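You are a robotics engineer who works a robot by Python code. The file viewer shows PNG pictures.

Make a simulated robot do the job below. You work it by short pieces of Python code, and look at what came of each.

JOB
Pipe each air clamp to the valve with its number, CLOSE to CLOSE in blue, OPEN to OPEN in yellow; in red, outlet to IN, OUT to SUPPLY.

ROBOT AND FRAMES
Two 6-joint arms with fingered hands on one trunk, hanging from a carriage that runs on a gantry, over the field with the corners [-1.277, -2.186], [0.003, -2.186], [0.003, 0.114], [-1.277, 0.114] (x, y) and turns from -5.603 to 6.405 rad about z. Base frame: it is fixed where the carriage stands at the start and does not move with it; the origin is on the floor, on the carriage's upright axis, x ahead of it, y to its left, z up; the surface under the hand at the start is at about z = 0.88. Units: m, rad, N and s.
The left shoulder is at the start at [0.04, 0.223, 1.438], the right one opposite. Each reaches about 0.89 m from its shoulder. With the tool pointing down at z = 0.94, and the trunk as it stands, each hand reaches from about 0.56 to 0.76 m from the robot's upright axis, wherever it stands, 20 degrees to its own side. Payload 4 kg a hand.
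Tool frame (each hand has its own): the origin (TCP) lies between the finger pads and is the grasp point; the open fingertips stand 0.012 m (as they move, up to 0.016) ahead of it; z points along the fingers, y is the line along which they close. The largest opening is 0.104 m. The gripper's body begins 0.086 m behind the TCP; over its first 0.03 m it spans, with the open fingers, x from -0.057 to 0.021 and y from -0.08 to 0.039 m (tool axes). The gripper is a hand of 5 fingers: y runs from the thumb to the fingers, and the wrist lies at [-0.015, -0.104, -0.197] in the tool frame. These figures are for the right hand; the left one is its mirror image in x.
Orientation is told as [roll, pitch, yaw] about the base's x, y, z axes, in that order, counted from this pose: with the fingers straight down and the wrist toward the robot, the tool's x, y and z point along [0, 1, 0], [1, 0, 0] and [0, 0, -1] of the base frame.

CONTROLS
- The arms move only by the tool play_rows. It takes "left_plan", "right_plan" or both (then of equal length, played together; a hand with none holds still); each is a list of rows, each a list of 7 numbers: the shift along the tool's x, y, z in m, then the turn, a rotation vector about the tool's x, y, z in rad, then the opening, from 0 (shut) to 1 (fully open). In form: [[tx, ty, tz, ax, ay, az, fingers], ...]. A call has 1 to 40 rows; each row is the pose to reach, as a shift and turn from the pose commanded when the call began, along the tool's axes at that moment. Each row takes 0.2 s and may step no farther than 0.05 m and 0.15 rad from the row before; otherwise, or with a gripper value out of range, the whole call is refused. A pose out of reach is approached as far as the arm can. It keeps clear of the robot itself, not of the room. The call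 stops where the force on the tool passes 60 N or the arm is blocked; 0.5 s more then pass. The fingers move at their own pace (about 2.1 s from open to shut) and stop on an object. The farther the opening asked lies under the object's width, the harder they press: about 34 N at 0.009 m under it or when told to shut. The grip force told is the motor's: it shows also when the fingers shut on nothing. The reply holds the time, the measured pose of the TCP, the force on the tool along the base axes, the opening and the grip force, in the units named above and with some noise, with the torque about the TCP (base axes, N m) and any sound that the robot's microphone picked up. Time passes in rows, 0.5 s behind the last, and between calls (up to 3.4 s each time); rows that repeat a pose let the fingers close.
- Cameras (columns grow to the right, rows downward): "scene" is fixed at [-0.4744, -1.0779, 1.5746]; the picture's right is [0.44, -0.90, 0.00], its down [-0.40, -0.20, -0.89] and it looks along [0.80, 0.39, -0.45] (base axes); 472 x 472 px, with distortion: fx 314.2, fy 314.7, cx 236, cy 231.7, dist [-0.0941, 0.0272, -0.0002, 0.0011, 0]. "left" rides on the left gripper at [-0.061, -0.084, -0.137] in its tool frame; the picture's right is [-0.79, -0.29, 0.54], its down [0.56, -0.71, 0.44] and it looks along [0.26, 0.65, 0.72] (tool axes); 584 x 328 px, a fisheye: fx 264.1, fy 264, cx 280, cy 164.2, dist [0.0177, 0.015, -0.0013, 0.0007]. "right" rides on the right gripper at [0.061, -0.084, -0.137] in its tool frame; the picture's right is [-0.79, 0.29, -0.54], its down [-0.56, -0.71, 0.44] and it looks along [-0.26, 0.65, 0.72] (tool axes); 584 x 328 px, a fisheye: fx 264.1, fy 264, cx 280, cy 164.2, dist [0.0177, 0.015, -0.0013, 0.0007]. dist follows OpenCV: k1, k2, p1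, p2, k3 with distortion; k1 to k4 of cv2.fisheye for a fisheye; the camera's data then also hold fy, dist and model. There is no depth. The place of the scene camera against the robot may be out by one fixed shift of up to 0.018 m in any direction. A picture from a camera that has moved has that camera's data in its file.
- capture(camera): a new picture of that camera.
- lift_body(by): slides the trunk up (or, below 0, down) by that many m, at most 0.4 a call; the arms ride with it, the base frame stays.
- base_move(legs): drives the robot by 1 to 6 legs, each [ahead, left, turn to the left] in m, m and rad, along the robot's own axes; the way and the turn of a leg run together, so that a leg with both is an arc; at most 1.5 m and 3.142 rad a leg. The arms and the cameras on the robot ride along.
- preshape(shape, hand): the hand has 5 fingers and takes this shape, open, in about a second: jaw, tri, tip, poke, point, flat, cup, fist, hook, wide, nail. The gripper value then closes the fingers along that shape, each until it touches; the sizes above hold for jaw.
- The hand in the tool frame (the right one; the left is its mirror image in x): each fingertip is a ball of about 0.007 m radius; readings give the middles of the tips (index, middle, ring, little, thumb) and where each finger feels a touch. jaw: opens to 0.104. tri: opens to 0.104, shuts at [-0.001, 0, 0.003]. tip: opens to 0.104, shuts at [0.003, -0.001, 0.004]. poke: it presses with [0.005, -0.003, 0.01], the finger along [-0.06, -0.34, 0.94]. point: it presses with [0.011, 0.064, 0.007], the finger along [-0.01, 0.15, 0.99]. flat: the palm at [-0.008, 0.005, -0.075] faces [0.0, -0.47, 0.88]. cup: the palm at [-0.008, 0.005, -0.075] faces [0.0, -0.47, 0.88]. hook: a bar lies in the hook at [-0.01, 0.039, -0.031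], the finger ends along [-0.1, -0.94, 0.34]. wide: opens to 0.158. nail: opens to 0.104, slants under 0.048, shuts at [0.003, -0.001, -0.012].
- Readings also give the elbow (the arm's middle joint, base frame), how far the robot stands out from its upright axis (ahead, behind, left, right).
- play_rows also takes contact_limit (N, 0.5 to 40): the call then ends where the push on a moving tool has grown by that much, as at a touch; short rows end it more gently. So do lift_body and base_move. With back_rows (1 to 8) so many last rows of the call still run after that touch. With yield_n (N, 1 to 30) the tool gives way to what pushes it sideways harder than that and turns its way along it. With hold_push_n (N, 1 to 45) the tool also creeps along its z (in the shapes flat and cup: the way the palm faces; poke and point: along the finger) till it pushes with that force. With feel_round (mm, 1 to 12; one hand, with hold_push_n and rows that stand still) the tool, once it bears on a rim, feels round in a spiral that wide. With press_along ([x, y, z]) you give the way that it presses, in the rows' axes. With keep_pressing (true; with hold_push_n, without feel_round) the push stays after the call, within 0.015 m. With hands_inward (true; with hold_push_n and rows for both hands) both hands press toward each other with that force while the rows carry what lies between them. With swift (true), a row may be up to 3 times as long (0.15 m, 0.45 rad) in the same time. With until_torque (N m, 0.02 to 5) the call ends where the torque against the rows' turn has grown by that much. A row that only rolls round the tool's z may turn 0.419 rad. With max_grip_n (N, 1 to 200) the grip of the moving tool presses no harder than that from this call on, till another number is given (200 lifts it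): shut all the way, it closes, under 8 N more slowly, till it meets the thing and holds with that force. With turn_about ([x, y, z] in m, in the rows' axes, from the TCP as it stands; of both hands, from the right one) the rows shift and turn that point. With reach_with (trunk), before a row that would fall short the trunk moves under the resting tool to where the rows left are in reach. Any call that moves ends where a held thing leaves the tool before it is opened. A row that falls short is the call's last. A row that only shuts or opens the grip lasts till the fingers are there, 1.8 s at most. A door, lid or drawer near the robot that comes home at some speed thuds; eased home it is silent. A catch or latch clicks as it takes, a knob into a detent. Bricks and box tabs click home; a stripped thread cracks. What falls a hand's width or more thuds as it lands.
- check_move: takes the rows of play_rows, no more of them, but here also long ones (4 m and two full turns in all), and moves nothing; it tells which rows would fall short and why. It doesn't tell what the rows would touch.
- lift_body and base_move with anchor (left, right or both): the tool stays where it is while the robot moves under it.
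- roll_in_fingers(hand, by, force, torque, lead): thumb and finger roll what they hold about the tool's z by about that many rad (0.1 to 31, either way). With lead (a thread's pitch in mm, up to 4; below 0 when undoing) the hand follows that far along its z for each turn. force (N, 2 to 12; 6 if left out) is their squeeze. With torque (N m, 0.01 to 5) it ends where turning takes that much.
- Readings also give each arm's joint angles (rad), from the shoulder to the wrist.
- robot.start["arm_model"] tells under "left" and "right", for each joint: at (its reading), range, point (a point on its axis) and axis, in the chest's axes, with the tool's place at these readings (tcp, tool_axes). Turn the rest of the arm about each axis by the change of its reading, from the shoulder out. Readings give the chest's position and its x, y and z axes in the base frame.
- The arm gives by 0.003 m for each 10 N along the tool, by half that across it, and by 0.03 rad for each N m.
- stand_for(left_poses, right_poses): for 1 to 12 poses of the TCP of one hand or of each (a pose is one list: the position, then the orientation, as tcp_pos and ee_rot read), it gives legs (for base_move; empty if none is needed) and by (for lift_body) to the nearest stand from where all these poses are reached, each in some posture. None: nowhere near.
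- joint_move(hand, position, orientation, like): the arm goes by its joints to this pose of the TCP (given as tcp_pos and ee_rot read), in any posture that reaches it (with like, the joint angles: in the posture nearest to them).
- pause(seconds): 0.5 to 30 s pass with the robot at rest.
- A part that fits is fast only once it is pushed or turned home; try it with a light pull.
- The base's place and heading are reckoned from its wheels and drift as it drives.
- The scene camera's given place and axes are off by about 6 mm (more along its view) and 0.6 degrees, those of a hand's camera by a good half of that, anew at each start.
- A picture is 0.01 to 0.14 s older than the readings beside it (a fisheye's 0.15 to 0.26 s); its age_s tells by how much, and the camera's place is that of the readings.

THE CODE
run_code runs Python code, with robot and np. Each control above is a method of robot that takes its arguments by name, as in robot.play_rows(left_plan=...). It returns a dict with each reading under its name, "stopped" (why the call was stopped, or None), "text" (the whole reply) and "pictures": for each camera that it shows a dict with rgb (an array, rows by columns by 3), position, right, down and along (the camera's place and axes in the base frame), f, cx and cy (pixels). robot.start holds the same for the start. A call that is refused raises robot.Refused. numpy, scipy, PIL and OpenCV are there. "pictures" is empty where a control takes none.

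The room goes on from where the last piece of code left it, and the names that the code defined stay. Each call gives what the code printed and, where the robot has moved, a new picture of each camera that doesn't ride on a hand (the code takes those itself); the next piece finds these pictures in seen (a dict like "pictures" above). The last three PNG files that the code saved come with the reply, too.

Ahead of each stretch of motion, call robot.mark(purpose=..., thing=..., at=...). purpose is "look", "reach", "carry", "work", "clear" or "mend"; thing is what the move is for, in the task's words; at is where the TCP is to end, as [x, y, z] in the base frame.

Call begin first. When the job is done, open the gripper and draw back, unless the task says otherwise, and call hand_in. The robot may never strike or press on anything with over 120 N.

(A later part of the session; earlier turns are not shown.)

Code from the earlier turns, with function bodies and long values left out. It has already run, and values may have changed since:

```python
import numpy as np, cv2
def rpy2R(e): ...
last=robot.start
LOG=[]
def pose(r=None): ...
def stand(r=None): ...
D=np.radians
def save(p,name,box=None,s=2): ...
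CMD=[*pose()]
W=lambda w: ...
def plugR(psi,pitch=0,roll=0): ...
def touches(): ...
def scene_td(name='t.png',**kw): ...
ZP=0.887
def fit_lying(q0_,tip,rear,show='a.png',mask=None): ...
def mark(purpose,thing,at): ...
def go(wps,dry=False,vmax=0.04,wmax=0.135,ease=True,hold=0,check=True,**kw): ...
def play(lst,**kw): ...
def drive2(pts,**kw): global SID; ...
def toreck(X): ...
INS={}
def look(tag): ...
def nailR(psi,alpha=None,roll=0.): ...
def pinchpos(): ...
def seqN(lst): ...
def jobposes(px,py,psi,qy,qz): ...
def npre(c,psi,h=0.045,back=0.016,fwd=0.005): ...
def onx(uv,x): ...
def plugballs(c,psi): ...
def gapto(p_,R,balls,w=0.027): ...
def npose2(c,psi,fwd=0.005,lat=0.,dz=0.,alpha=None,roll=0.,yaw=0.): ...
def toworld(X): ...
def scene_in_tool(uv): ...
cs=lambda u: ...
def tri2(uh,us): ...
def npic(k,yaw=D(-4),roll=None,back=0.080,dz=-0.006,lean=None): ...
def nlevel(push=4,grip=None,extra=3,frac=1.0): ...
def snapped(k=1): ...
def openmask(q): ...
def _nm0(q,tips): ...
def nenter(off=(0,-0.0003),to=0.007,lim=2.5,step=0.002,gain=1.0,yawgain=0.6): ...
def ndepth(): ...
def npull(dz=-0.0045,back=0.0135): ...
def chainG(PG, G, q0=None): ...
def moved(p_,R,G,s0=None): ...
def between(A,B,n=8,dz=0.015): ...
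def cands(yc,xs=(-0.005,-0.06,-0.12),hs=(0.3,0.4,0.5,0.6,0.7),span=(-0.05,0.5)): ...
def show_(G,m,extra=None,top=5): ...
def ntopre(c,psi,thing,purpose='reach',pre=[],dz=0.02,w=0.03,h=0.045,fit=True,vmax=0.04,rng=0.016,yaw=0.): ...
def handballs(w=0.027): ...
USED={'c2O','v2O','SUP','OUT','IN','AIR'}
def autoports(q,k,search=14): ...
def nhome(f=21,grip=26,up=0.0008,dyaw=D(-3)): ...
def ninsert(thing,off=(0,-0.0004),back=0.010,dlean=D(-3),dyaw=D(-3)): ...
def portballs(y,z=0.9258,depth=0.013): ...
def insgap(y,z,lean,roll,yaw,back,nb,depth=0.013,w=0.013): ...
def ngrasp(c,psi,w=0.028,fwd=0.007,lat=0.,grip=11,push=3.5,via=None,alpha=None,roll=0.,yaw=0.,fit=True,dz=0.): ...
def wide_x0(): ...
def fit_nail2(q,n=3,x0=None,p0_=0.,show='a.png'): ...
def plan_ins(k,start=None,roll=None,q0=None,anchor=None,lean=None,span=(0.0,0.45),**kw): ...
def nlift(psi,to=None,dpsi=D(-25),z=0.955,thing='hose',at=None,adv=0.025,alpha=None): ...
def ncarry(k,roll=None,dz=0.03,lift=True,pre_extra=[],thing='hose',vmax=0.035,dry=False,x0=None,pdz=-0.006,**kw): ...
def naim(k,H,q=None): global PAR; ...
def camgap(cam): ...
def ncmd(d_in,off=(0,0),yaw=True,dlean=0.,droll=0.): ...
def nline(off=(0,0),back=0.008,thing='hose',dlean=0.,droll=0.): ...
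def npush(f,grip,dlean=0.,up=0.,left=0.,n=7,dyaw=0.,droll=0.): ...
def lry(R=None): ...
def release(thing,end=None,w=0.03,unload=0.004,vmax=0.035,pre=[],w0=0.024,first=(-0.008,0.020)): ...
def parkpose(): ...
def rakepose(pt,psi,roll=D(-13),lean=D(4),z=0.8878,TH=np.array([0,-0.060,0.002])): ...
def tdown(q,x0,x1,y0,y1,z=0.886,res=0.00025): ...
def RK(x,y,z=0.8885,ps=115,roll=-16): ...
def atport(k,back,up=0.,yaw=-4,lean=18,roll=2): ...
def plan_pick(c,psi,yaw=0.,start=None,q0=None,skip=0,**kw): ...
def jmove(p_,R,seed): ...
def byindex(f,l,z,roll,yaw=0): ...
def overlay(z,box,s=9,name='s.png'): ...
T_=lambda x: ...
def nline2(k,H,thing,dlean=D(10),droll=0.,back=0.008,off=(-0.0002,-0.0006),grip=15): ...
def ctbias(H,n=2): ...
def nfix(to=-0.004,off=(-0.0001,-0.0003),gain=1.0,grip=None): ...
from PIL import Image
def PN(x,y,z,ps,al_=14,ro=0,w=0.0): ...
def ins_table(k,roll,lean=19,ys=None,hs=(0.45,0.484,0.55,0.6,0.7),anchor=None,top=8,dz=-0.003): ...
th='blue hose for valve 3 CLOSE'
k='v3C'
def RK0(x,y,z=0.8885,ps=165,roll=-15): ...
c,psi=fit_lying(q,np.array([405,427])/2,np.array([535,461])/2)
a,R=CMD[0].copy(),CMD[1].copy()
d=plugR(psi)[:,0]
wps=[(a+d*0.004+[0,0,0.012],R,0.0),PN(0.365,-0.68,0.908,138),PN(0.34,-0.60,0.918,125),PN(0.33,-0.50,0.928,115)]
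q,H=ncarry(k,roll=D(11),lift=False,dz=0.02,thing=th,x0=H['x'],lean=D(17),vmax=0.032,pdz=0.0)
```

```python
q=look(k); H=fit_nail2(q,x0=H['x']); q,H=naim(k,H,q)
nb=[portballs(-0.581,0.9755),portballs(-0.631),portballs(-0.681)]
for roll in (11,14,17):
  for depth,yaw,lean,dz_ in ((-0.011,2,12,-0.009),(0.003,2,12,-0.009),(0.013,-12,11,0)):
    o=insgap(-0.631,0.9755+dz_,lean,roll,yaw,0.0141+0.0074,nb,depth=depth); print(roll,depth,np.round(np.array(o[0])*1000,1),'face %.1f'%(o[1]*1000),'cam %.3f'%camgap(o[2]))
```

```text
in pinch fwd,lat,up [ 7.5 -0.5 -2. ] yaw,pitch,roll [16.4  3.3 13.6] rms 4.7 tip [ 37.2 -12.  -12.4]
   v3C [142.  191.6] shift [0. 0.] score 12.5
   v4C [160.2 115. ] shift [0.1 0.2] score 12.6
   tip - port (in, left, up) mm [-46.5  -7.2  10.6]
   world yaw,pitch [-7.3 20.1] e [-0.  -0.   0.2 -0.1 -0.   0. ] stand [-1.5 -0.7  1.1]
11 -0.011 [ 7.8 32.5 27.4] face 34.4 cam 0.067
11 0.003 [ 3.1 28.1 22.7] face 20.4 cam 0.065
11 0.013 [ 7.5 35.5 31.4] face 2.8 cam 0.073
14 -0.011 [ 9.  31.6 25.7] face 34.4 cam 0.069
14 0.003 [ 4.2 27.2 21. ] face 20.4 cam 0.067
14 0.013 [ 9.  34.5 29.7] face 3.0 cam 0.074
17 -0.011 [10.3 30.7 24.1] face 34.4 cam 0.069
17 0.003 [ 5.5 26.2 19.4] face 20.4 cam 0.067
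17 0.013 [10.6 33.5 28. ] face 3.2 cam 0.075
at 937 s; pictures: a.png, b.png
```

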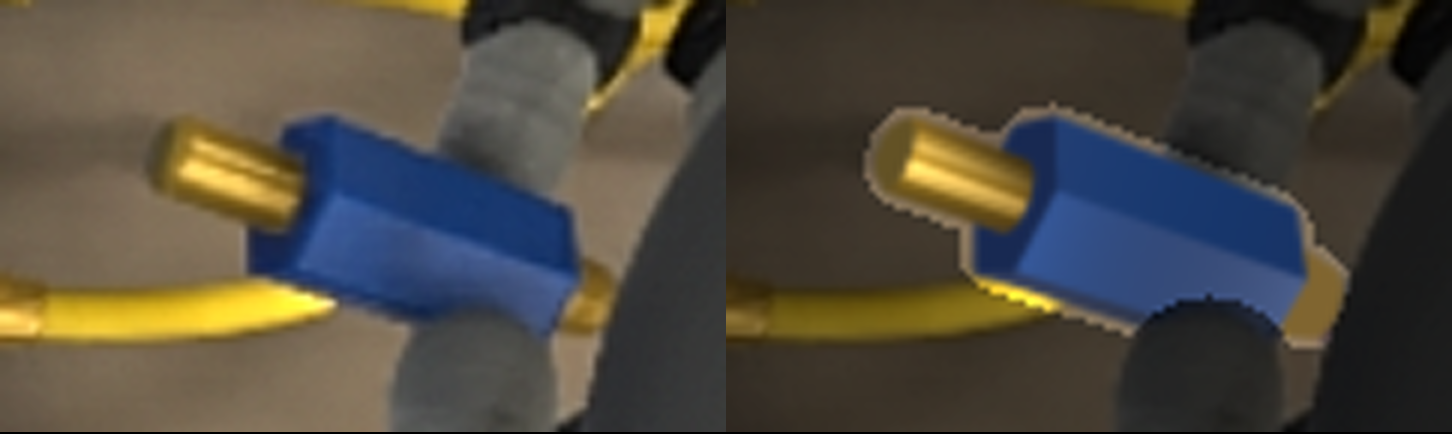

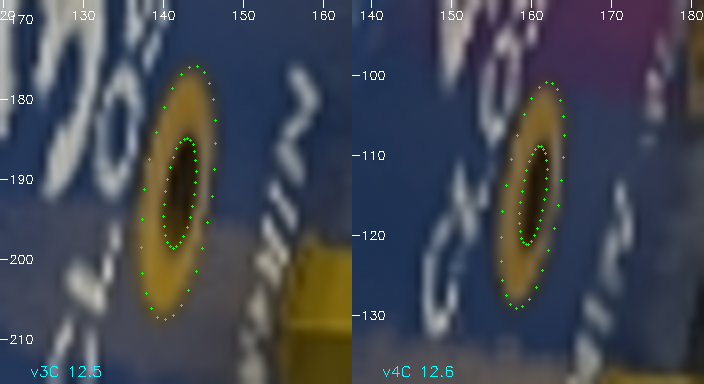

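```python
q,H=nline(off=(0,-0.0001),back=0.009,thing=th,dlean=D(-4.5),droll=D(2)); touches(); ctbias(H,1); print(lry())
```

```text
R t 938.7 stop None | tcp [ 0.6682 -0.6294  0.9548] rpy [0.145, 0.274, -1.807] F [-0.2, -0.6, -0.2] T [-0.01, -0.01, 0.03] w 0.011 g 5.0
in pinch fwd,lat,up [ 6.9 -0.9 -1.4] yaw,pitch,roll [20.   4.6 11.4] sd [0.2 0.2] rms 5.7 tip [ 35.9 -13.6 -13.3]
   world yaw,pitch [ 3.2 17.5]
   tip - port (in, left, up) mm [-9.9  0.3  2.6]
tips tool [ 0.007   0.0103 -0.0118  0.0001 -0.0158 -0.0121] world [ 0.6702 -0.6436  0.9642  0.6694 -0.6174  0.9706]
  touch 0 [0.0049, 0.0059, -0.0126] rel [-0.0021 -0.0044 -0.0008] world [ 0.669  -0.6391  0.9659]
  touch 4 [0.0021, -0.0106, -0.0121] rel [0.002  0.0052 0.    ] world [ 0.6701 -0.6228  0.9695]
   contact mid - axis: left 0.53, tool z -1.78 mm
[ 2.7 12.3 12.8]
at 939 s; pictures: scene, r2.png, a.png
```

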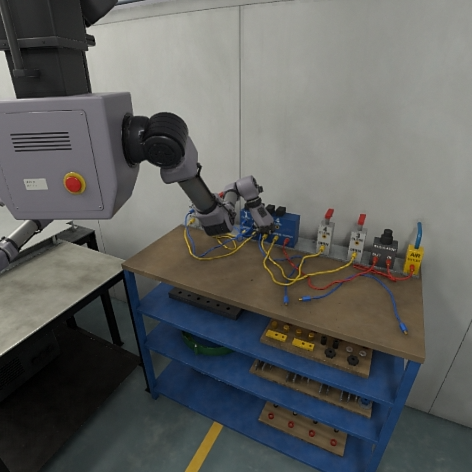

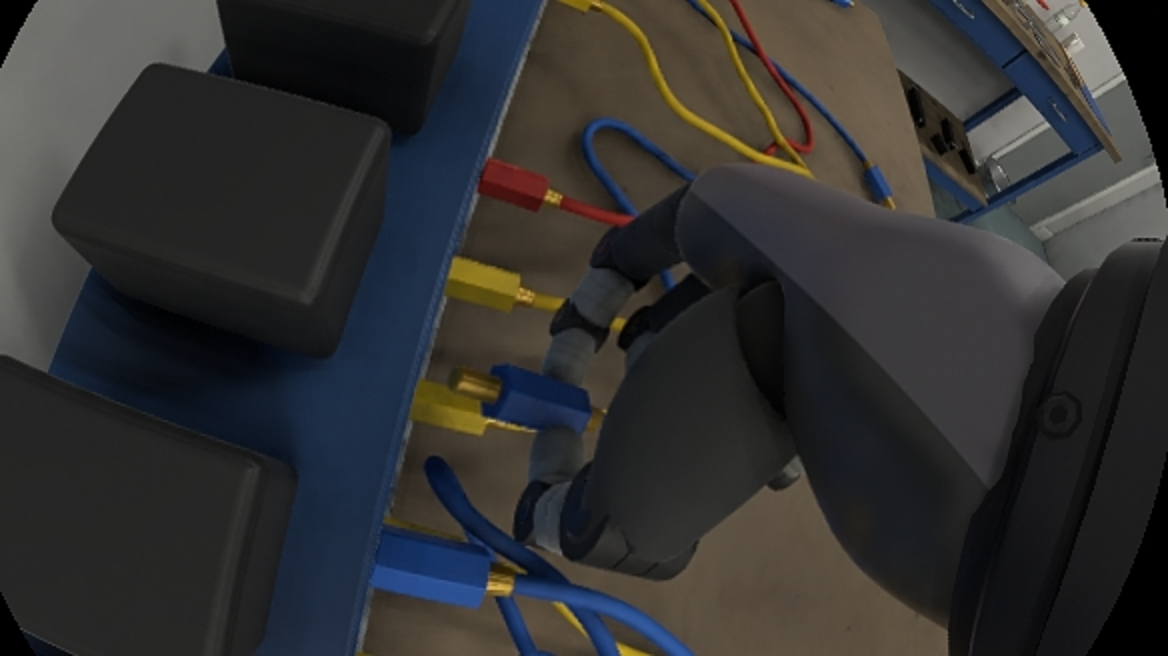

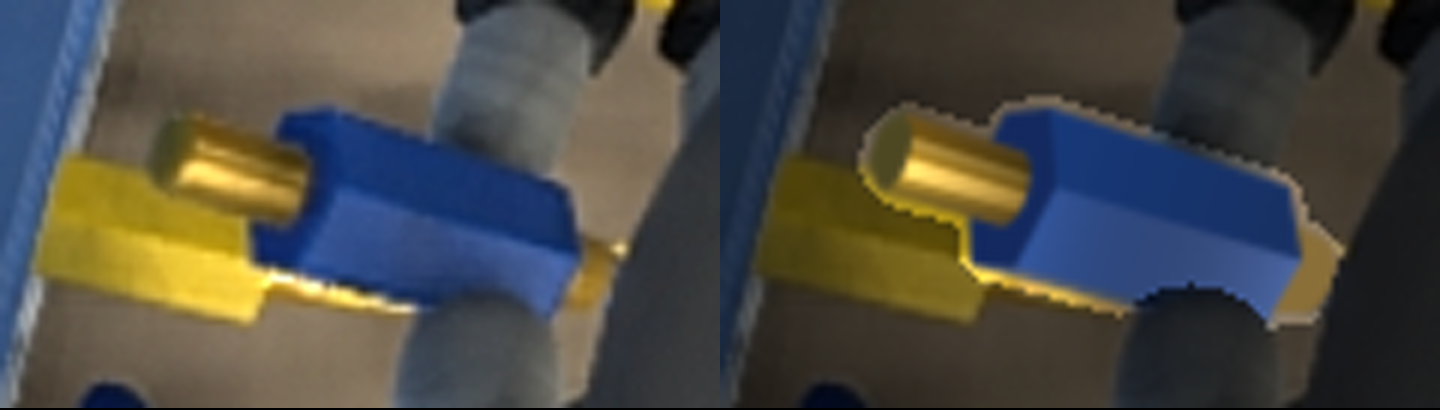

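```python
q,H=nfix(to=-0.005,off=(0.0,0.0),gain=0.9)
```

```text
R t 939.6 stop None | tcp [ 0.6731 -0.6302  0.9512] rpy [0.145, 0.275, -1.845] F [0.1, 0.2, -0.8] T [0.0, 0.02, 0.0] w 0.011 g 4.8
    right_mean force : [0.21, 0.31, -0.47]
in pinch fwd,lat,up [ 7.1 -0.6 -1. ] yaw,pitch,roll [20.2  4.4 12.3] sd [0.2 0.2] rms 4.1 tip [ 36.  -14.  -13.6]
   world yaw,pitch [ 1.3 17.4]
   tip - port (in, left, up) mm [-5.2  0.5 -0.8]
   contact mid - axis: left 0.32, tool z -1.41 mm
at 940 s; pictures: scene, a.png, s.png
```

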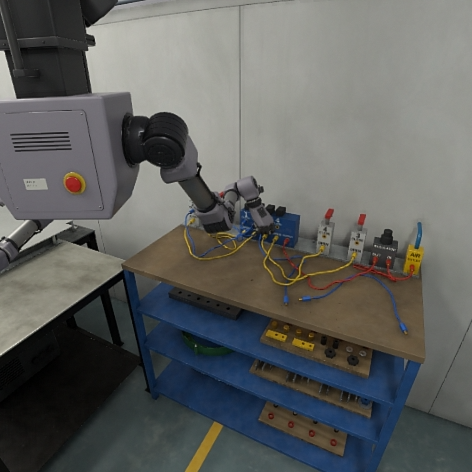

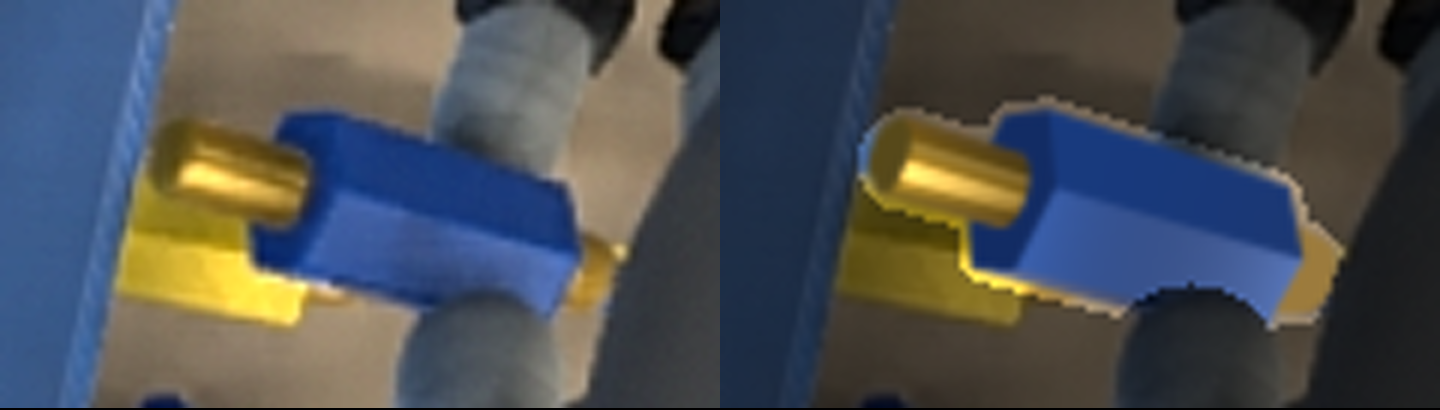

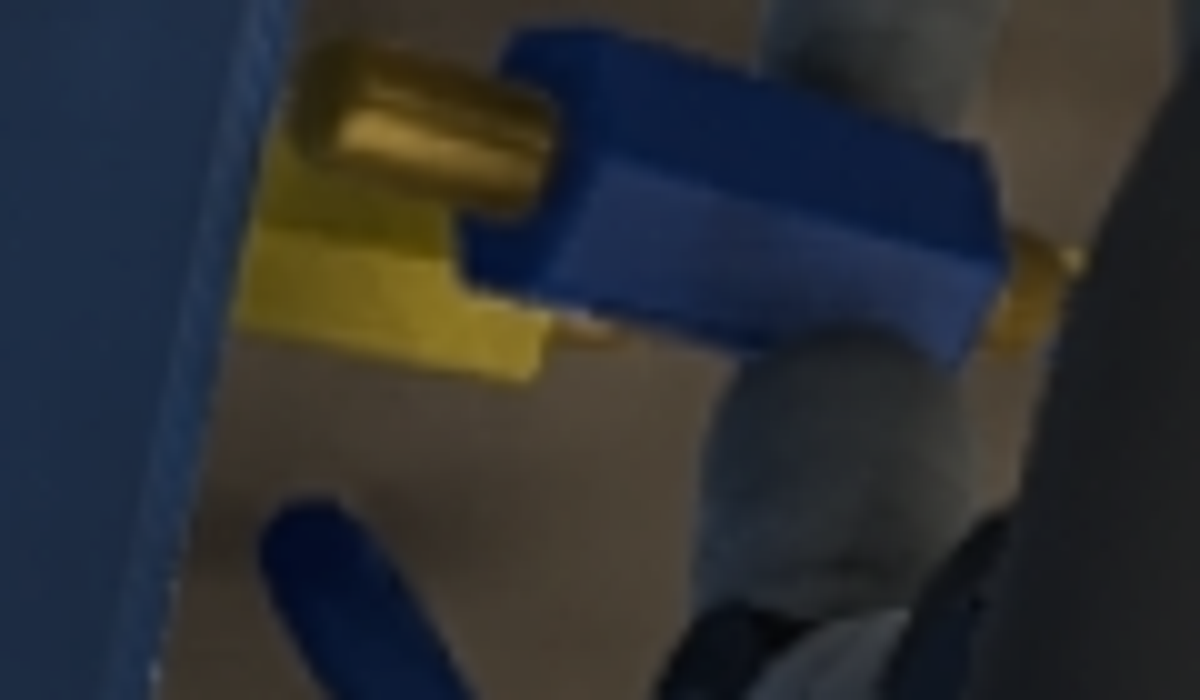

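```python
o=nenter(off=(-0.0001,0.0),to=0.006,lim=2.5,step=0.0016,gain=0.8,yawgain=0.5); pinchpos(); touches()
```

```text
R t 941.5 stop stopped in row 7 (right hand): the force on the tool changed by as much as was asked; the commanded pose now lies on the row's line, as far along as the tool got | tcp [ 0.6803 -0.6294  0.9527] rpy [0.146, 0.272, -1.854] F [-1.6, -0.7, -1.2] T [0.02, -0.03, 0.0] w 0.0093 g 5.8
    stopped in row 7 (right hand) : the force on the tool changed by as much as was asked; the commanded pose now lies on the row's line, as far along as the tool got
   tip - port (in, left, up) mm [2.6 1.4 0.4]
   pinch - port: by TCP [-31.4   1.8  -8.3] by joints [-30.7   0.9  -8.5] tips x [7.  0.1]
tips tool [ 0.007   0.0103 -0.0118  0.0001 -0.015  -0.0131] world [ 0.6816 -0.6437  0.9622  0.6816 -0.6184  0.9692]
  touch 0 [0.0058, 0.0044, -0.0128] rel [-0.0012 -0.0059 -0.001 ] world [ 0.6818 -0.638   0.9645]
  touch 4 [0.0017, -0.0097, -0.0115] rel [0.0016 0.0053 0.0016] world [ 0.682  -0.6234  0.9665]
at 942 s; pictures: scene
```

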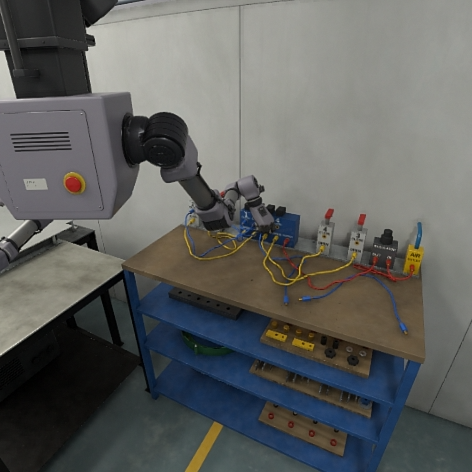

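```python
nlevel(push=4); ndepth(); q=look('near'); save(q,'s.png',(195,160,335,260),8)
```

```text
rise 9.5 side -0.6
R t 943.5 stop None | tcp [ 0.6817 -0.6304  0.9618] rpy [0.141, 0.272, -1.856] F [-3.1, -1.9, -1.9] T [0.04, 0.0, -0.02] w 0.0089 g 11.4
    right_mean force : [-3.49, -1.17, -2.82]
   pinch - port: by TCP [-30.4   1.6   0.9] by joints [-29.3   0.2  -0.3] tips x [ 6.9 -1.1]
   depth ~4.4 mm at 3.1 N
at 944 s; pictures: scene, s.png
```

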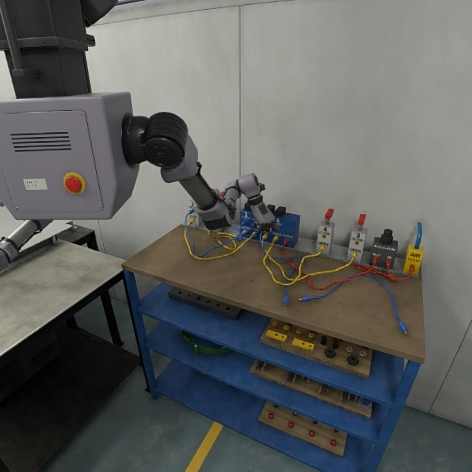

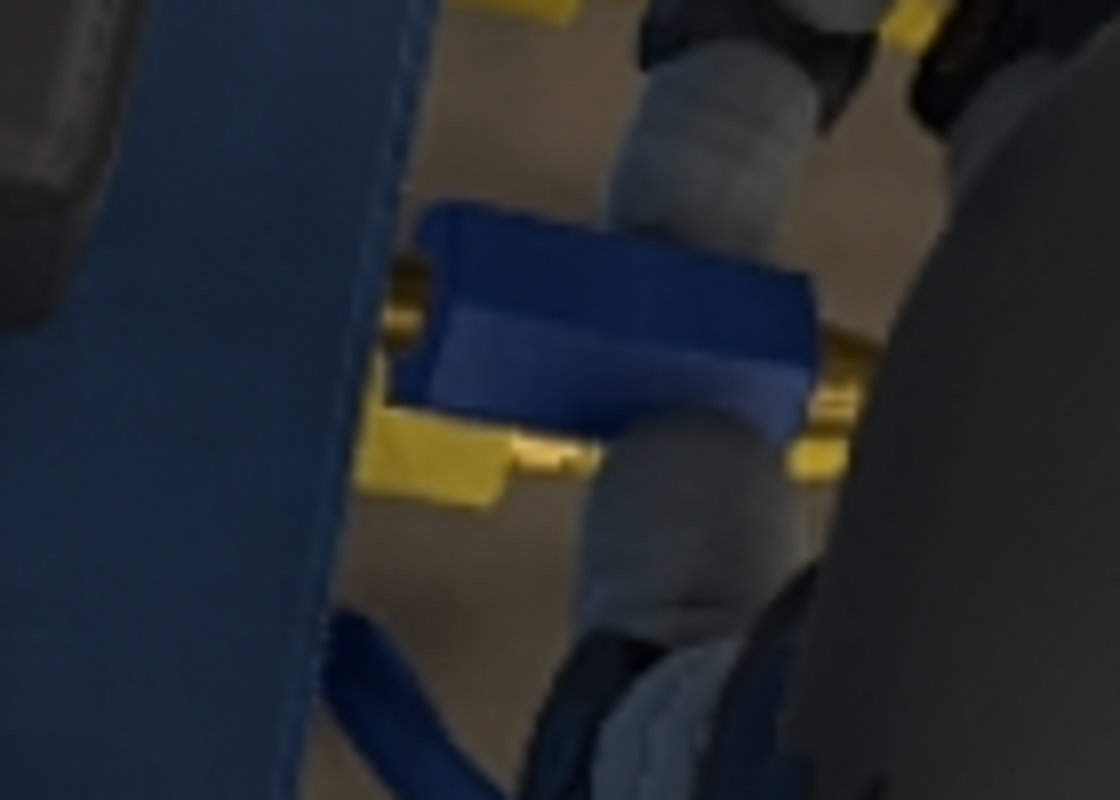

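```python
npush(11,16,dlean=D(0),dyaw=D(-6),up=0.0002,left=0.0,n=6); ndepth(); print(snapped(1),lry())
```

```text
R t 944.9 stop None | tcp [ 0.6861 -0.6309  0.9602] rpy [0.143, 0.27, -1.964] F [-8.9, -0.2, -1.9] T [0.02, -0.09, -0.02] w 0.0078 g 16.3
    right_mean force : [-6.46, 0.69, -1.98]
   pinch - port: by TCP [-27.    0.   -0.5] by joints [-24.8  -1.4  -0.1] tips x [ 6.9 -1.7]
   depth ~7.8 mm at 8.9 N
False [-6.3 12.2 12.6]
at 945 s; pictures: scene
```

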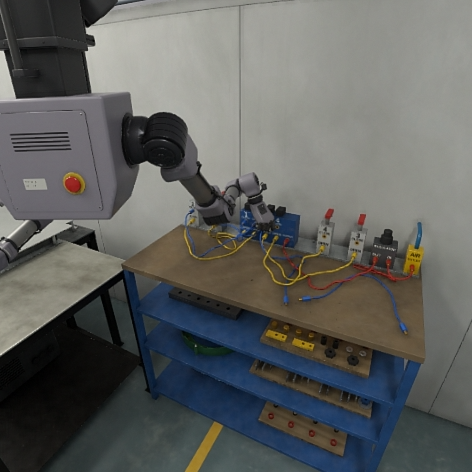

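```python
npush(23,27,dlean=D(-1.5),dyaw=D(-9),up=0.001,left=0.0015,n=10); ndepth(); print(snapped(1),lry()); touches()
```

```text
R t 947.1 stop None | tcp [ 0.6942 -0.6302  0.9591] rpy [0.111, 0.255, -2.131] F [-19.1, 0.7, 0.5] T [-0.01, -0.26, -0.11] w 0.0058 g 26.7
    right_mean force : [-17.78, -0.19, -0.24]
   pinch - port: by TCP [-22.3   1.1  -1.4] by joints [-19.   -0.5   0.1] tips x [ 6.9 -8.1]
   depth ~11.5 mm at 19.1 N
False [-15.8  10.2  12.3]
tips tool [ 0.0069  0.0084 -0.0121 -0.0081 -0.0092 -0.0159] world [ 0.6928 -0.6428  0.9694  0.6886 -0.6206  0.9758]
  touch 0 [0.0054, 0.0057, -0.0132] rel [-0.0015 -0.0027 -0.0011] world [ 0.6927 -0.6399  0.9709]
  touch 4 [-0.0049, -0.0046, -0.0148] rel [0.0032 0.0046 0.0011] world [ 0.6892 -0.626   0.974 ]
at 947 s; pictures: scene
```

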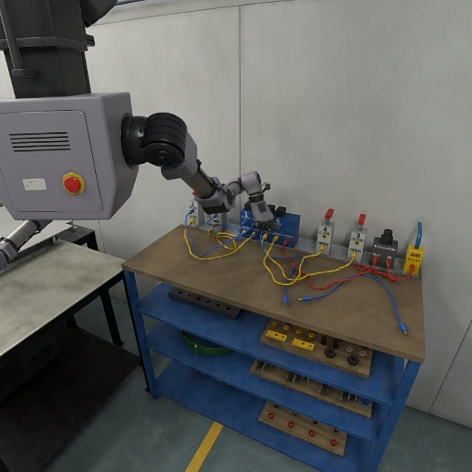

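```python
npush(25,30,dlean=D(-1),dyaw=D(-5),up=0.0015,left=0.0008,n=8); ndepth(); print(snapped(1),lry()); touches()
```

```text
R t 948.9 stop None | tcp [ 0.6982 -0.6296  0.96  ] rpy [0.099, 0.247, -2.224] F [-23.8, -0.6, 1.3] T [0.07, -0.56, -0.03] w 0.0044 g 29.4
    right_mean force : [-23.75, -0.3, 1.28]
   pinch - port: by TCP [-19.2   1.3   0.1] by joints [-15.1  -0.3   1.9] tips x [ 6.9 -8.6]
   depth ~14.5 mm at 23.8 N
False [-21.1   9.4  12. ]
tips tool [ 0.0069  0.0084 -0.0121 -0.0086 -0.0072 -0.0176] world [ 0.6959 -0.642   0.9703  0.6918 -0.621   0.9779]
  touch 0 [0.0046, 0.006, -0.0136] rel [-0.0023 -0.0024 -0.0015] world [ 0.6952 -0.6389  0.9721]
  touch 4 [-0.0056, -0.0039, -0.0161] rel [0.003  0.0033 0.0015] world [ 0.6925 -0.6252  0.976 ]
at 949 s; pictures: scene
```

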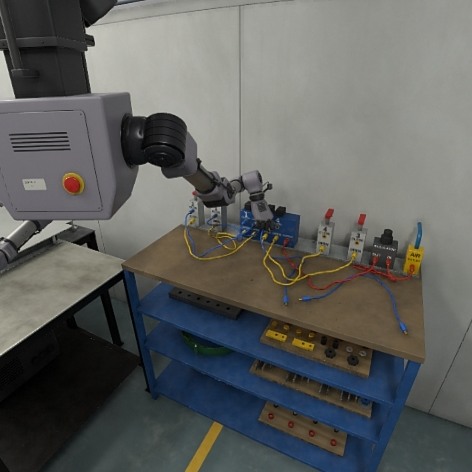

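```python
npush(25,30,dlean=D(4),dyaw=D(1),up=0.0,left=0.0,n=8); ndepth(); print(snapped(1),lry()); touches()
```

```text
R t 950.8 stop None | tcp [ 0.7002 -0.629   0.9597] rpy [0.149, 0.283, -2.197] F [-25.1, 0.7, 1.2] T [0.05, -0.27, -0.13] w 0.0045 g 29.6
    right_mean force : [-23.03, 0.17, 0.71]
   pinch - port: by TCP [-18.7   1.5  -0.2] by joints [-12.8  -1.3   2. ] tips x [ 6.9 -9.1]
   depth ~16.5 mm at 25.1 N
False [-19.6  12.7  13.2]
tips tool [ 0.0069  0.0084 -0.0121 -0.0091 -0.0061 -0.0185] world [ 0.6974 -0.6414  0.9698  0.6913 -0.6212  0.9777]
  touch 0 [0.0046, 0.0065, -0.0124] rel [-0.0023 -0.0019 -0.0003] world [ 0.6966 -0.6386  0.9703]
  touch 4 [-0.0068, -0.0027, -0.0169] rel [0.0023 0.0034 0.0016] world [ 0.6917 -0.625   0.9755]
at 951 s; pictures: scene
```

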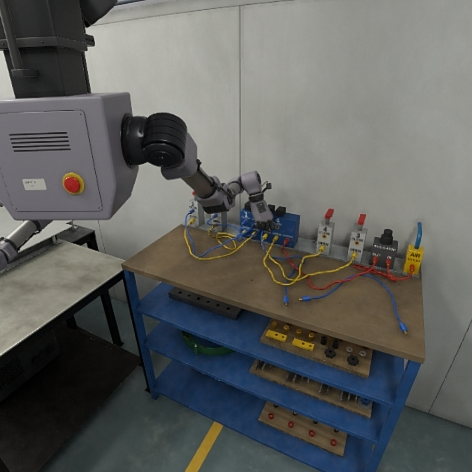

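```python
q=look('pushed'); save(q,'r2.png'); save(q,'s.png',(240,150,360,320),6)
def portwrench(L=None):
    L=L or LOG[-1]; F_=np.array(L.get('right_mean force',L['right_ft_force'])); T_=np.array(L['right_torque']); F1=np.array(L['right_ft_force']); a,R=np.array(L['right_tcp_pos']),rpy2R(L['right_ee_rot'])
    t=L['right_touch']; ct=(np.array(t[0])+np.array(t[4]))/2; r=-(R@ct+INS['n']*0.022)
    print('   F',F_,'T at port',np.round(T_+np.cross(r,(F_+F1)/2),3))
for L in LOG[-4:]: portwrench(L)
print('snaps:')
for L in LOG[-80:]:
    if 'snap' in str(L.get('heard','')): portwrench(L)
```

```text
F [-6.46  0.69 -1.98] T at port [ 0.02  -0.029 -0.013]
   F [-17.78  -0.19  -0.24] T at port [-0.006 -0.012 -0.062]
   F [-23.75  -0.3    1.28] T at port [ 0.067 -0.205  0.039]
   F [-23.03   0.17   0.71] T at port [ 0.059  0.062 -0.067]
snaps:
   F [-16.72   0.68   0.19] T at port [ 0.023 -0.004 -0.073]
   F [-14.49   0.51   1.02] T at port [-0.058 -0.054 -0.07 ]
   F [-22.95  -0.87   2.02] T at port [ 0.04  -0.272  0.128]
   F [-15.82   1.23   1.02] T at port [-0.001  0.005 -0.1  ]
at 951 s; pictures: r2.png, s.png
```

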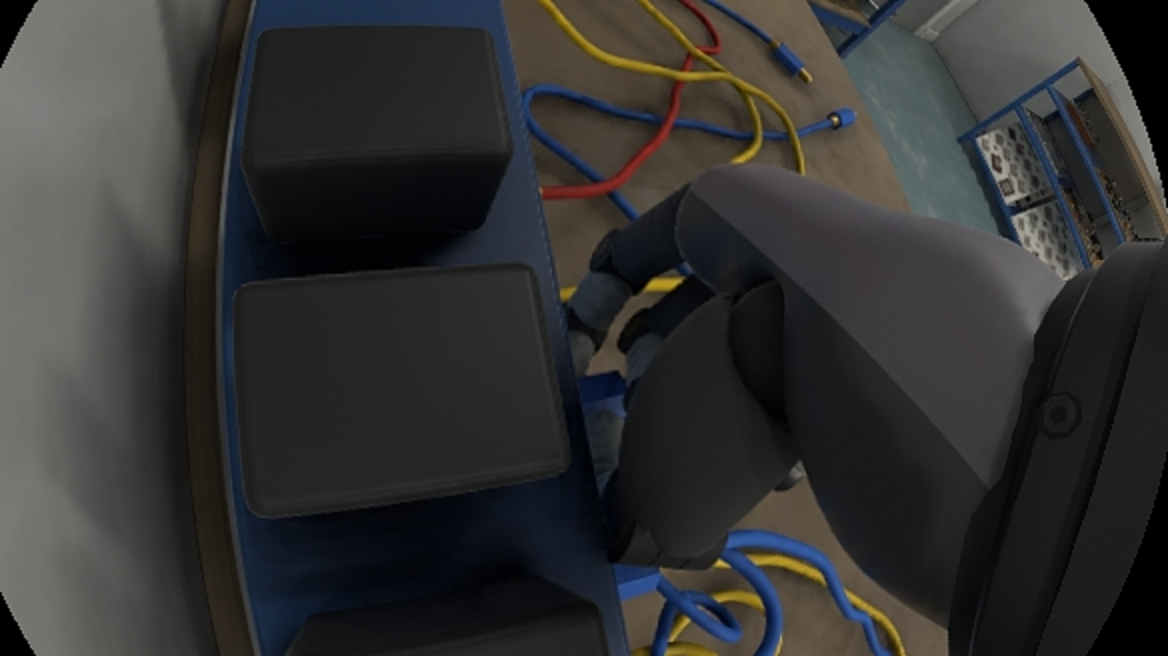

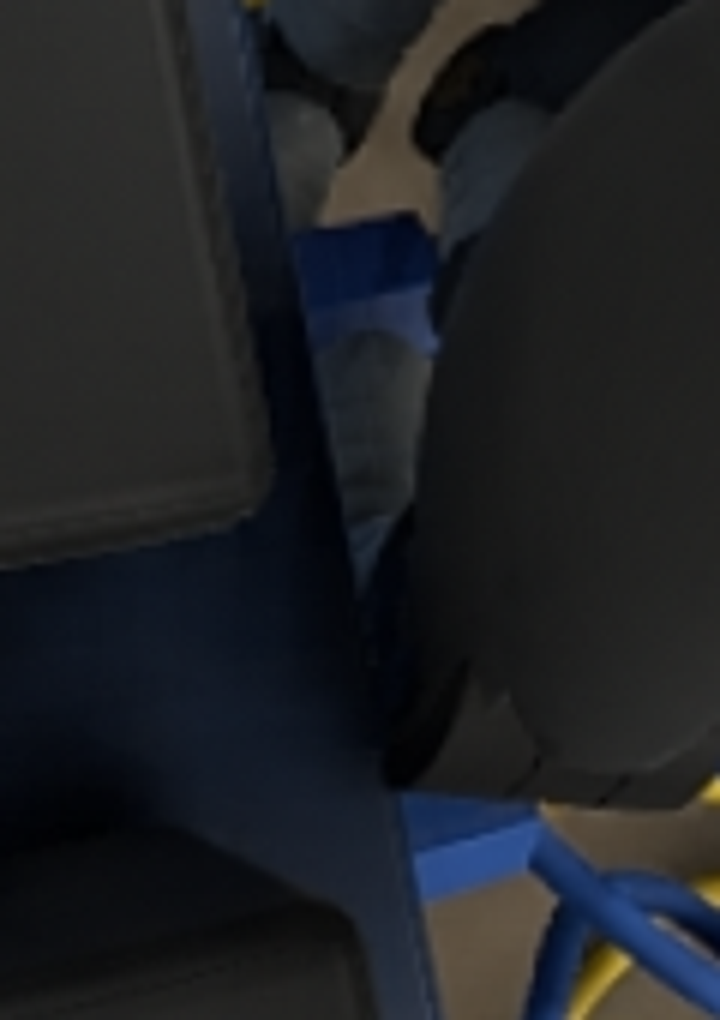

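```python
npush(27,32,dlean=D(0),dyaw=D(0),up=0.0018,left=0.0018,n=7); ndepth(); print(snapped(1),lry()); touches(); portwrench()
```

```text
R t 952.4 stop None | tcp [ 0.7031 -0.6301  0.9608] rpy [0.155, 0.289, -2.193] F [-27.3, -2.2, -0.1] T [0.08, -0.56, -0.09] w 0.0043 g 32.2
    right_mean force : [-24.41, -2.45, -1.77]
    heard : snap
   pinch - port: by TCP [-16.2   0.4   0.8] by joints [-10.7   0.2   2.3] tips x [ 6.9 -9.6]
   depth ~18.2 mm at 27.3 N
True [-19.4  13.1  13.5]
tips tool [ 0.0069  0.0084 -0.0121 -0.0096 -0.0058 -0.0186] world [ 0.7003 -0.6425  0.9709  0.6935 -0.6223  0.9786]
  touch 0 [0.0044, 0.0067, -0.0129] rel [-0.0025 -0.0017 -0.0008] world [ 0.699  -0.6398  0.9718]
  touch 4 [-0.0066, -0.0013, -0.0176] rel [0.003  0.0045 0.001 ] world [ 0.6936 -0.6275  0.9769]
   F [-24.41  -2.45  -1.77] T at port [ 0.045 -0.226  0.04 ]
at 952 s; pictures: scene
```

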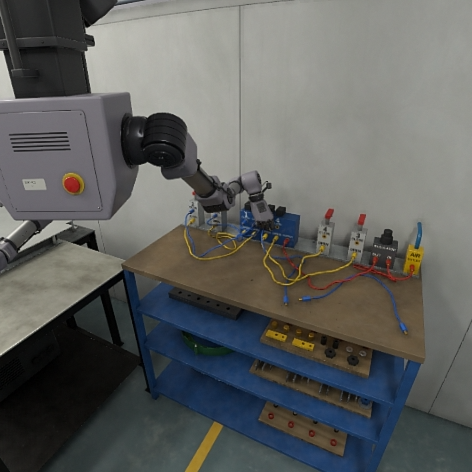

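```python
a,R=CMD[0].copy(),CMD[1].copy(); nn=INS['n']
play([(a+(-nn*0.0175-INS['l']*0.0025+[0,0,-0.0065])*u,R,0.0) for u in (0.4,0.8,1,1,1)]); pinchpos(); ndepth(); print(lry())
```

```text
R t 953.5 stop None | tcp [ 0.7006 -0.6304  0.9606] rpy [0.163, 0.293, -2.183] F [2.1, -1.2, 0.2] T [0.03, 0.07, -0.03] w 0.0034 g 32.0
    right_mean force : [1.94, -0.85, -0.04]
   pinch - port: by TCP [-17.    1.2  -0.7] by joints [-17.1  -0.4  -0.9] tips x [ 7.5 -9.2]
   depth ~17.7 mm at -2.1 N
[-18.8  13.6  13.6]
at 954 s; pictures: scene
```

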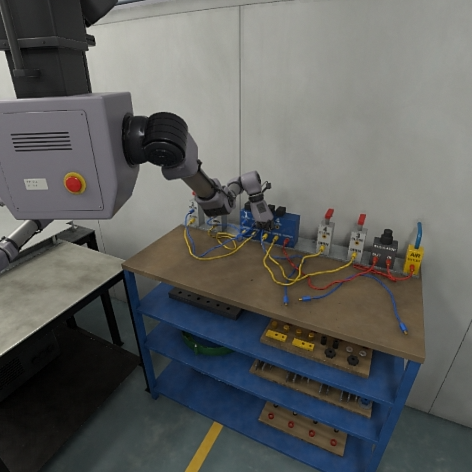

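```python
a,R=CMD[0].copy(),CMD[1].copy()
play([(a+(-nn*0.003+[0,0,-0.0007]),R,0.0)]*3); pinchpos(); ndepth()
```

```text
R t 954.3 stop None | tcp [ 0.7008 -0.6304  0.9612] rpy [0.163, 0.295, -2.181] F [7.3, -1.3, -0.3] T [0.01, 0.11, -0.06] w 0.0035 g 31.7
    right_mean force : [6.53, -1.2, -0.15]
   pinch - port: by TCP [-16.6   0.5  -0.2] by joints [-18.4  -1.4  -1.5] tips x [ 7.5 -8.1]
   depth ~17.4 mm at -7.3 N
at 954 s; pictures: scene
```

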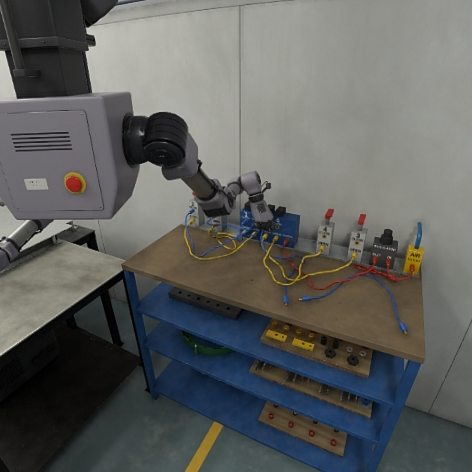

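```python
USED.add('v3C')
a,R=CMD[0].copy(),CMD[1].copy()
q=release(th,(np.array([0.535,-0.60,1.01]),nailR(D(50),D(12),0),W(0.03)),unload=0.002,w0=0.019,first=(-0.009,0.020),pre=[(a+[-0.05,0.004,0.048],nailR(D(-2),D(14),D(7)),W(0.03))])
CMD[:]=pose(); scene_td('t.png')
```

```text
rows 14 max err 0.0000 min margin 0.07 max dq 0.14 end q [-0.08  0.2   1.99 -0.37 -1.66  1.46]
R t 958.0 stop None | tcp [ 0.5483 -0.5991  1.0137] rpy [0.207, 0.051, -0.965] F [0.0, 0.7, 0.2] T [0.01, 0.02, -0.02] w 0.0299 g 0.0
at 958 s; pictures: scene, r2.png, t.png
```

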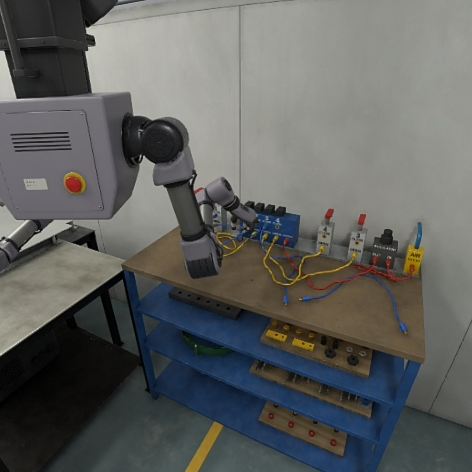

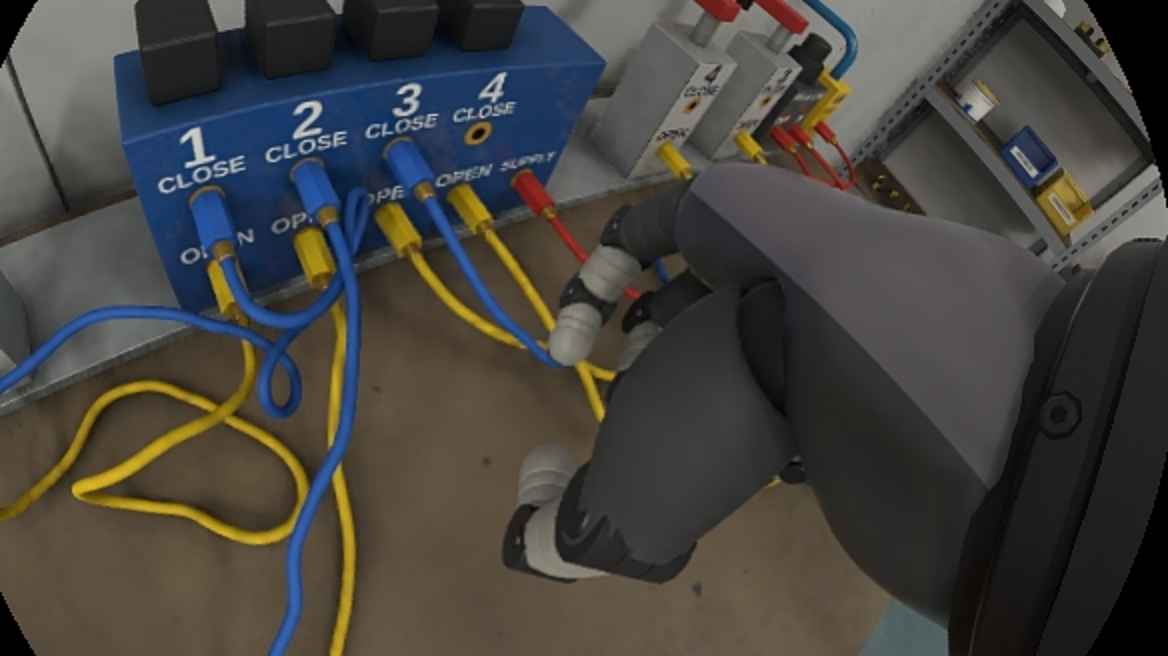

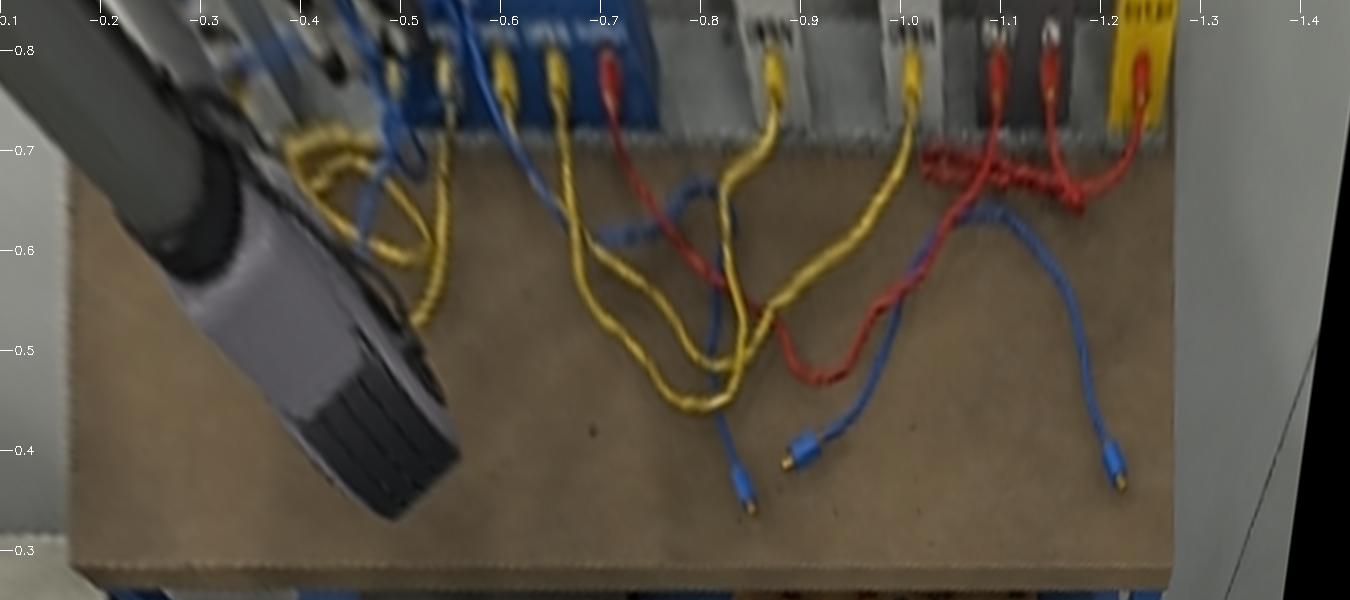

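```python
th='blue hose for valve 4 CLOSE'; k='v4C'; psi=D(128); c=toreck([0.40,-0.904,ZP])
G=np.array([(x,y,h,1.438) for x in (-0.008,-0.05,-0.10) for y in np.arange(-0.85,-0.45,0.03) for h in (0.2,0.33,0.448,0.55)])
Tt=lambda x:(np.tile(x[0],(len(G),1)),np.tile(x[1],(len(G),1,1)))
A=moved(*CMD,G); pre=npre(c,psi); gg=npose2(c,psi,0.008,alpha=D(15)); up=PN(0.37,-0.72,1.02,98)
m,Q=chainG([A]+between(A,pre)+[Tt(gg)]+between(Tt(gg),up[:2],n=4),G,None)
s=stand(); d=np.hypot(G[:,0]-s[0],G[:,1]-s[1])+0.4*np.abs(G[:,2]-s[2])
for i in np.argsort(-(np.minimum(m.min(0),0.3)-0.3*d))[:8]: print(G[i][:3],np.round(m[:,i],2),np.round(A[0][i],3))
```

```text
[-0.1  -0.46  0.2 ] [0.36 0.48 0.55 0.52 0.52 0.51 0.45 0.4  0.39 0.35 0.44 0.53 0.48 0.36] [ 0.392 -0.783  1.014]
[-0.1  -0.49  0.2 ] [0.36 0.47 0.54 0.54 0.54 0.55 0.52 0.45 0.43 0.41 0.49 0.58 0.47 0.36] [ 0.392 -0.813  1.014]
[-0.1  -0.58  0.33] [0.36 0.46 0.51 0.51 0.49 0.48 0.48 0.44 0.38 0.4  0.52 0.49 0.37 0.31] [ 0.429 -0.837  1.014]
[-0.1  -0.55  0.33] [0.36 0.46 0.5  0.48 0.45 0.43 0.4  0.35 0.3  0.35 0.42 0.5  0.37 0.29] [ 0.429 -0.807  1.014]
[-0.1  -0.52  0.2 ] [0.36 0.47 0.54 0.56 0.57 0.58 0.59 0.51 0.48 0.45 0.55 0.6  0.45 0.37] [ 0.392 -0.843  1.014]
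[-0.1   -0.64   0.448] [0.36 0.45 0.48 0.47 0.44 0.42 0.4  0.37 0.33 0.36 0.55 0.43 0.33 0.3 ] [ 0.456 -0.833  1.014]
[-0.1  -0.55  0.2 ] [0.36 0.47 0.54 0.56 0.59 0.61 0.63 0.57 0.53 0.5  0.6  0.58 0.45 0.38] [ 0.392 -0.873  1.014]
[-0.1  -0.61  0.33] [0.36 0.46 0.51 0.51 0.52 0.53 0.55 0.54 0.46 0.45 0.59 0.48 0.38 0.34] [ 0.429 -0.867  1.014]
at 958 s; pictures: none, as the robot has not moved
```

```python
mark('reach',th,c); drive2([(-0.10,-0.61,0.40)])
c=toreck([0.40,-0.904,ZP])
q=ntopre(c,psi,th,fit=False,dz=0.01)
Image.fromarray(tdown(q,0.32,0.52,-0.78,-1.0,res=0.0003)).save('td.png')
```

```text
R t 960.0 stop None | tcp [ 0.4457 -0.8291  1.0143] rpy [0.208, 0.052, -1.017] F [-0.4, 0.0, -0.7] T [0.03, -0.01, -0.01] w 0.0299 g 0.0
stand [-0.1009 -0.6146  0.4     1.4379]
route [0. 0. 0. 0. 0. 0.] q min 0.34 len 0.13 rows 13 clear 0.238
rows 12 max err 0.0000 min margin 0.38 max dq 0.22 end q [-0.5   0.95  1.8   0.89 -0.59  0.26]
R t 963.6 stop None | tcp [ 0.4184 -0.9184  0.9226] rpy [0.172, 0.047, 0.393] F [-0.3, -0.3, -0.3] T [0.0, -0.03, -0.02] w 0.0299 g 0.0
    right_mean force : [-0.27, -0.03, 0.03]
at 964 s; pictures: scene, r2.png, td.png
```

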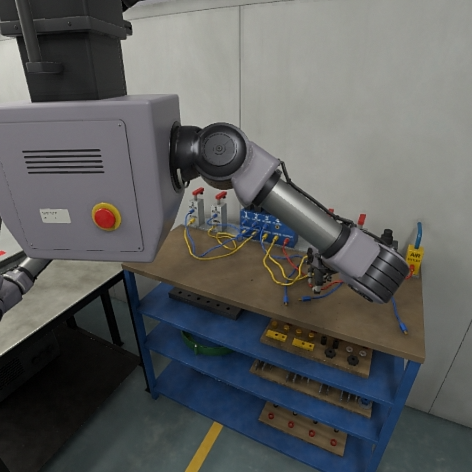

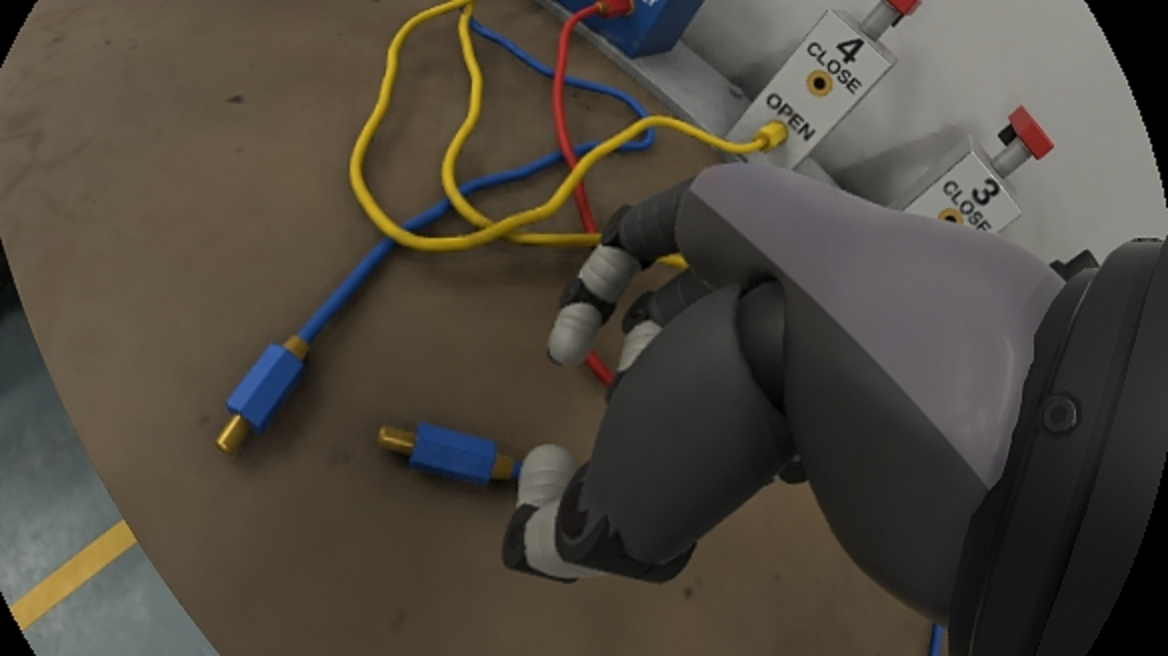

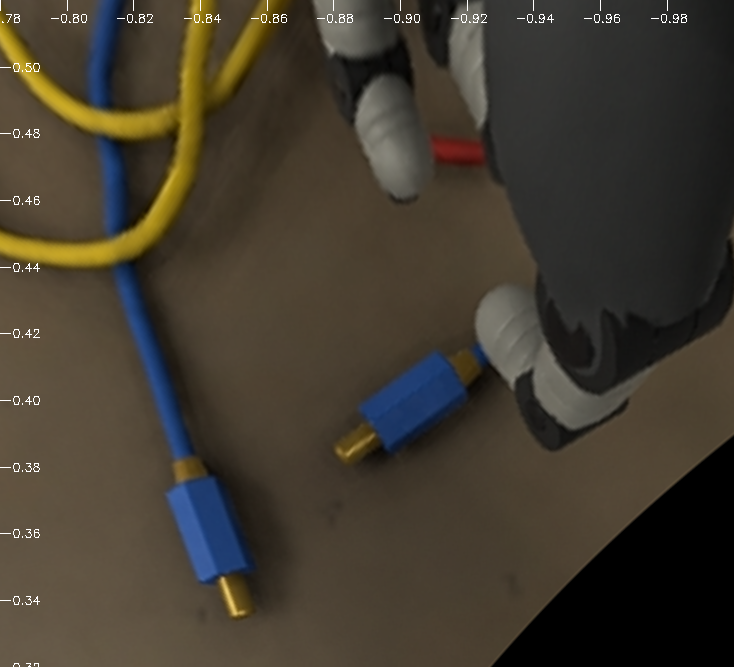

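```python
c,psi=fit_lying(q,np.array([379,435])/2,np.array([515,469])/2)
q,_=ngrasp(c,psi,0.028,0.009,0,alpha=D(16),roll=D(-1),push=4.5,fit=False); H=fit_nail2(q,p0_=-D(16))
```

```text
lying [ 0.3996 -0.9036] dz -0.1 psi,pitch,roll [126.1   0.2  29.2] rms 3.6
rows 5 max err 0.0000 min margin 0.66 max dq 0.07 end q [-0.4   0.81  1.65  1.06 -0.62  0.03]
R t 965.0 stop None | tcp [ 0.4099 -0.9094  0.8753] rpy [0.271, 0.06, 0.364] F [-1.0, 0.5, 0.9] T [0.0, -0.01, -0.01] w 0.0286 g 0.0
tips tool [ 0.0075  0.0199 -0.0116  0.0004 -0.0216 -0.0131] world [ 0.4277 -0.8982  0.8873  0.3916 -0.9197  0.8893]
  touch 0 [0.003, 0.016, -0.0045] rel [-0.0045 -0.0039  0.0071] world [ 0.4245 -0.902   0.8795]
R t 967.1 stop None | tcp [ 0.409  -0.9099  0.8728] rpy [0.268, 0.058, 0.363] F [-0.8, 0.0, 4.8] T [-0.03, 0.0, -0.01] w 0.0126 g 11.3
    right_mean force : [-0.19, 0.29, 3.25]
tips tool [ 0.007   0.0101 -0.0135 -0.0005 -0.0158 -0.0142] world [ 0.4181 -0.903   0.8871  0.3965 -0.9192  0.8873]
  touch 0 [0.0054, 0.0077, -0.0126] rel [-0.0016 -0.0024  0.0009] world [ 0.4163 -0.9051  0.8859]
  touch 4 [-0.0001, -0.0106, -0.0109] rel [0.0004 0.0052 0.0033] world [ 0.4007 -0.9162  0.8839]
in pinch fwd,lat,up [ 7.9 -0.5 -0.8] yaw,pitch,roll [ 16.2 -15.9  24.7] rms 3.8 tip [ 35.6 -11.7  -3.5]
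at 967 s; pictures: scene, r2.png, a.png
```

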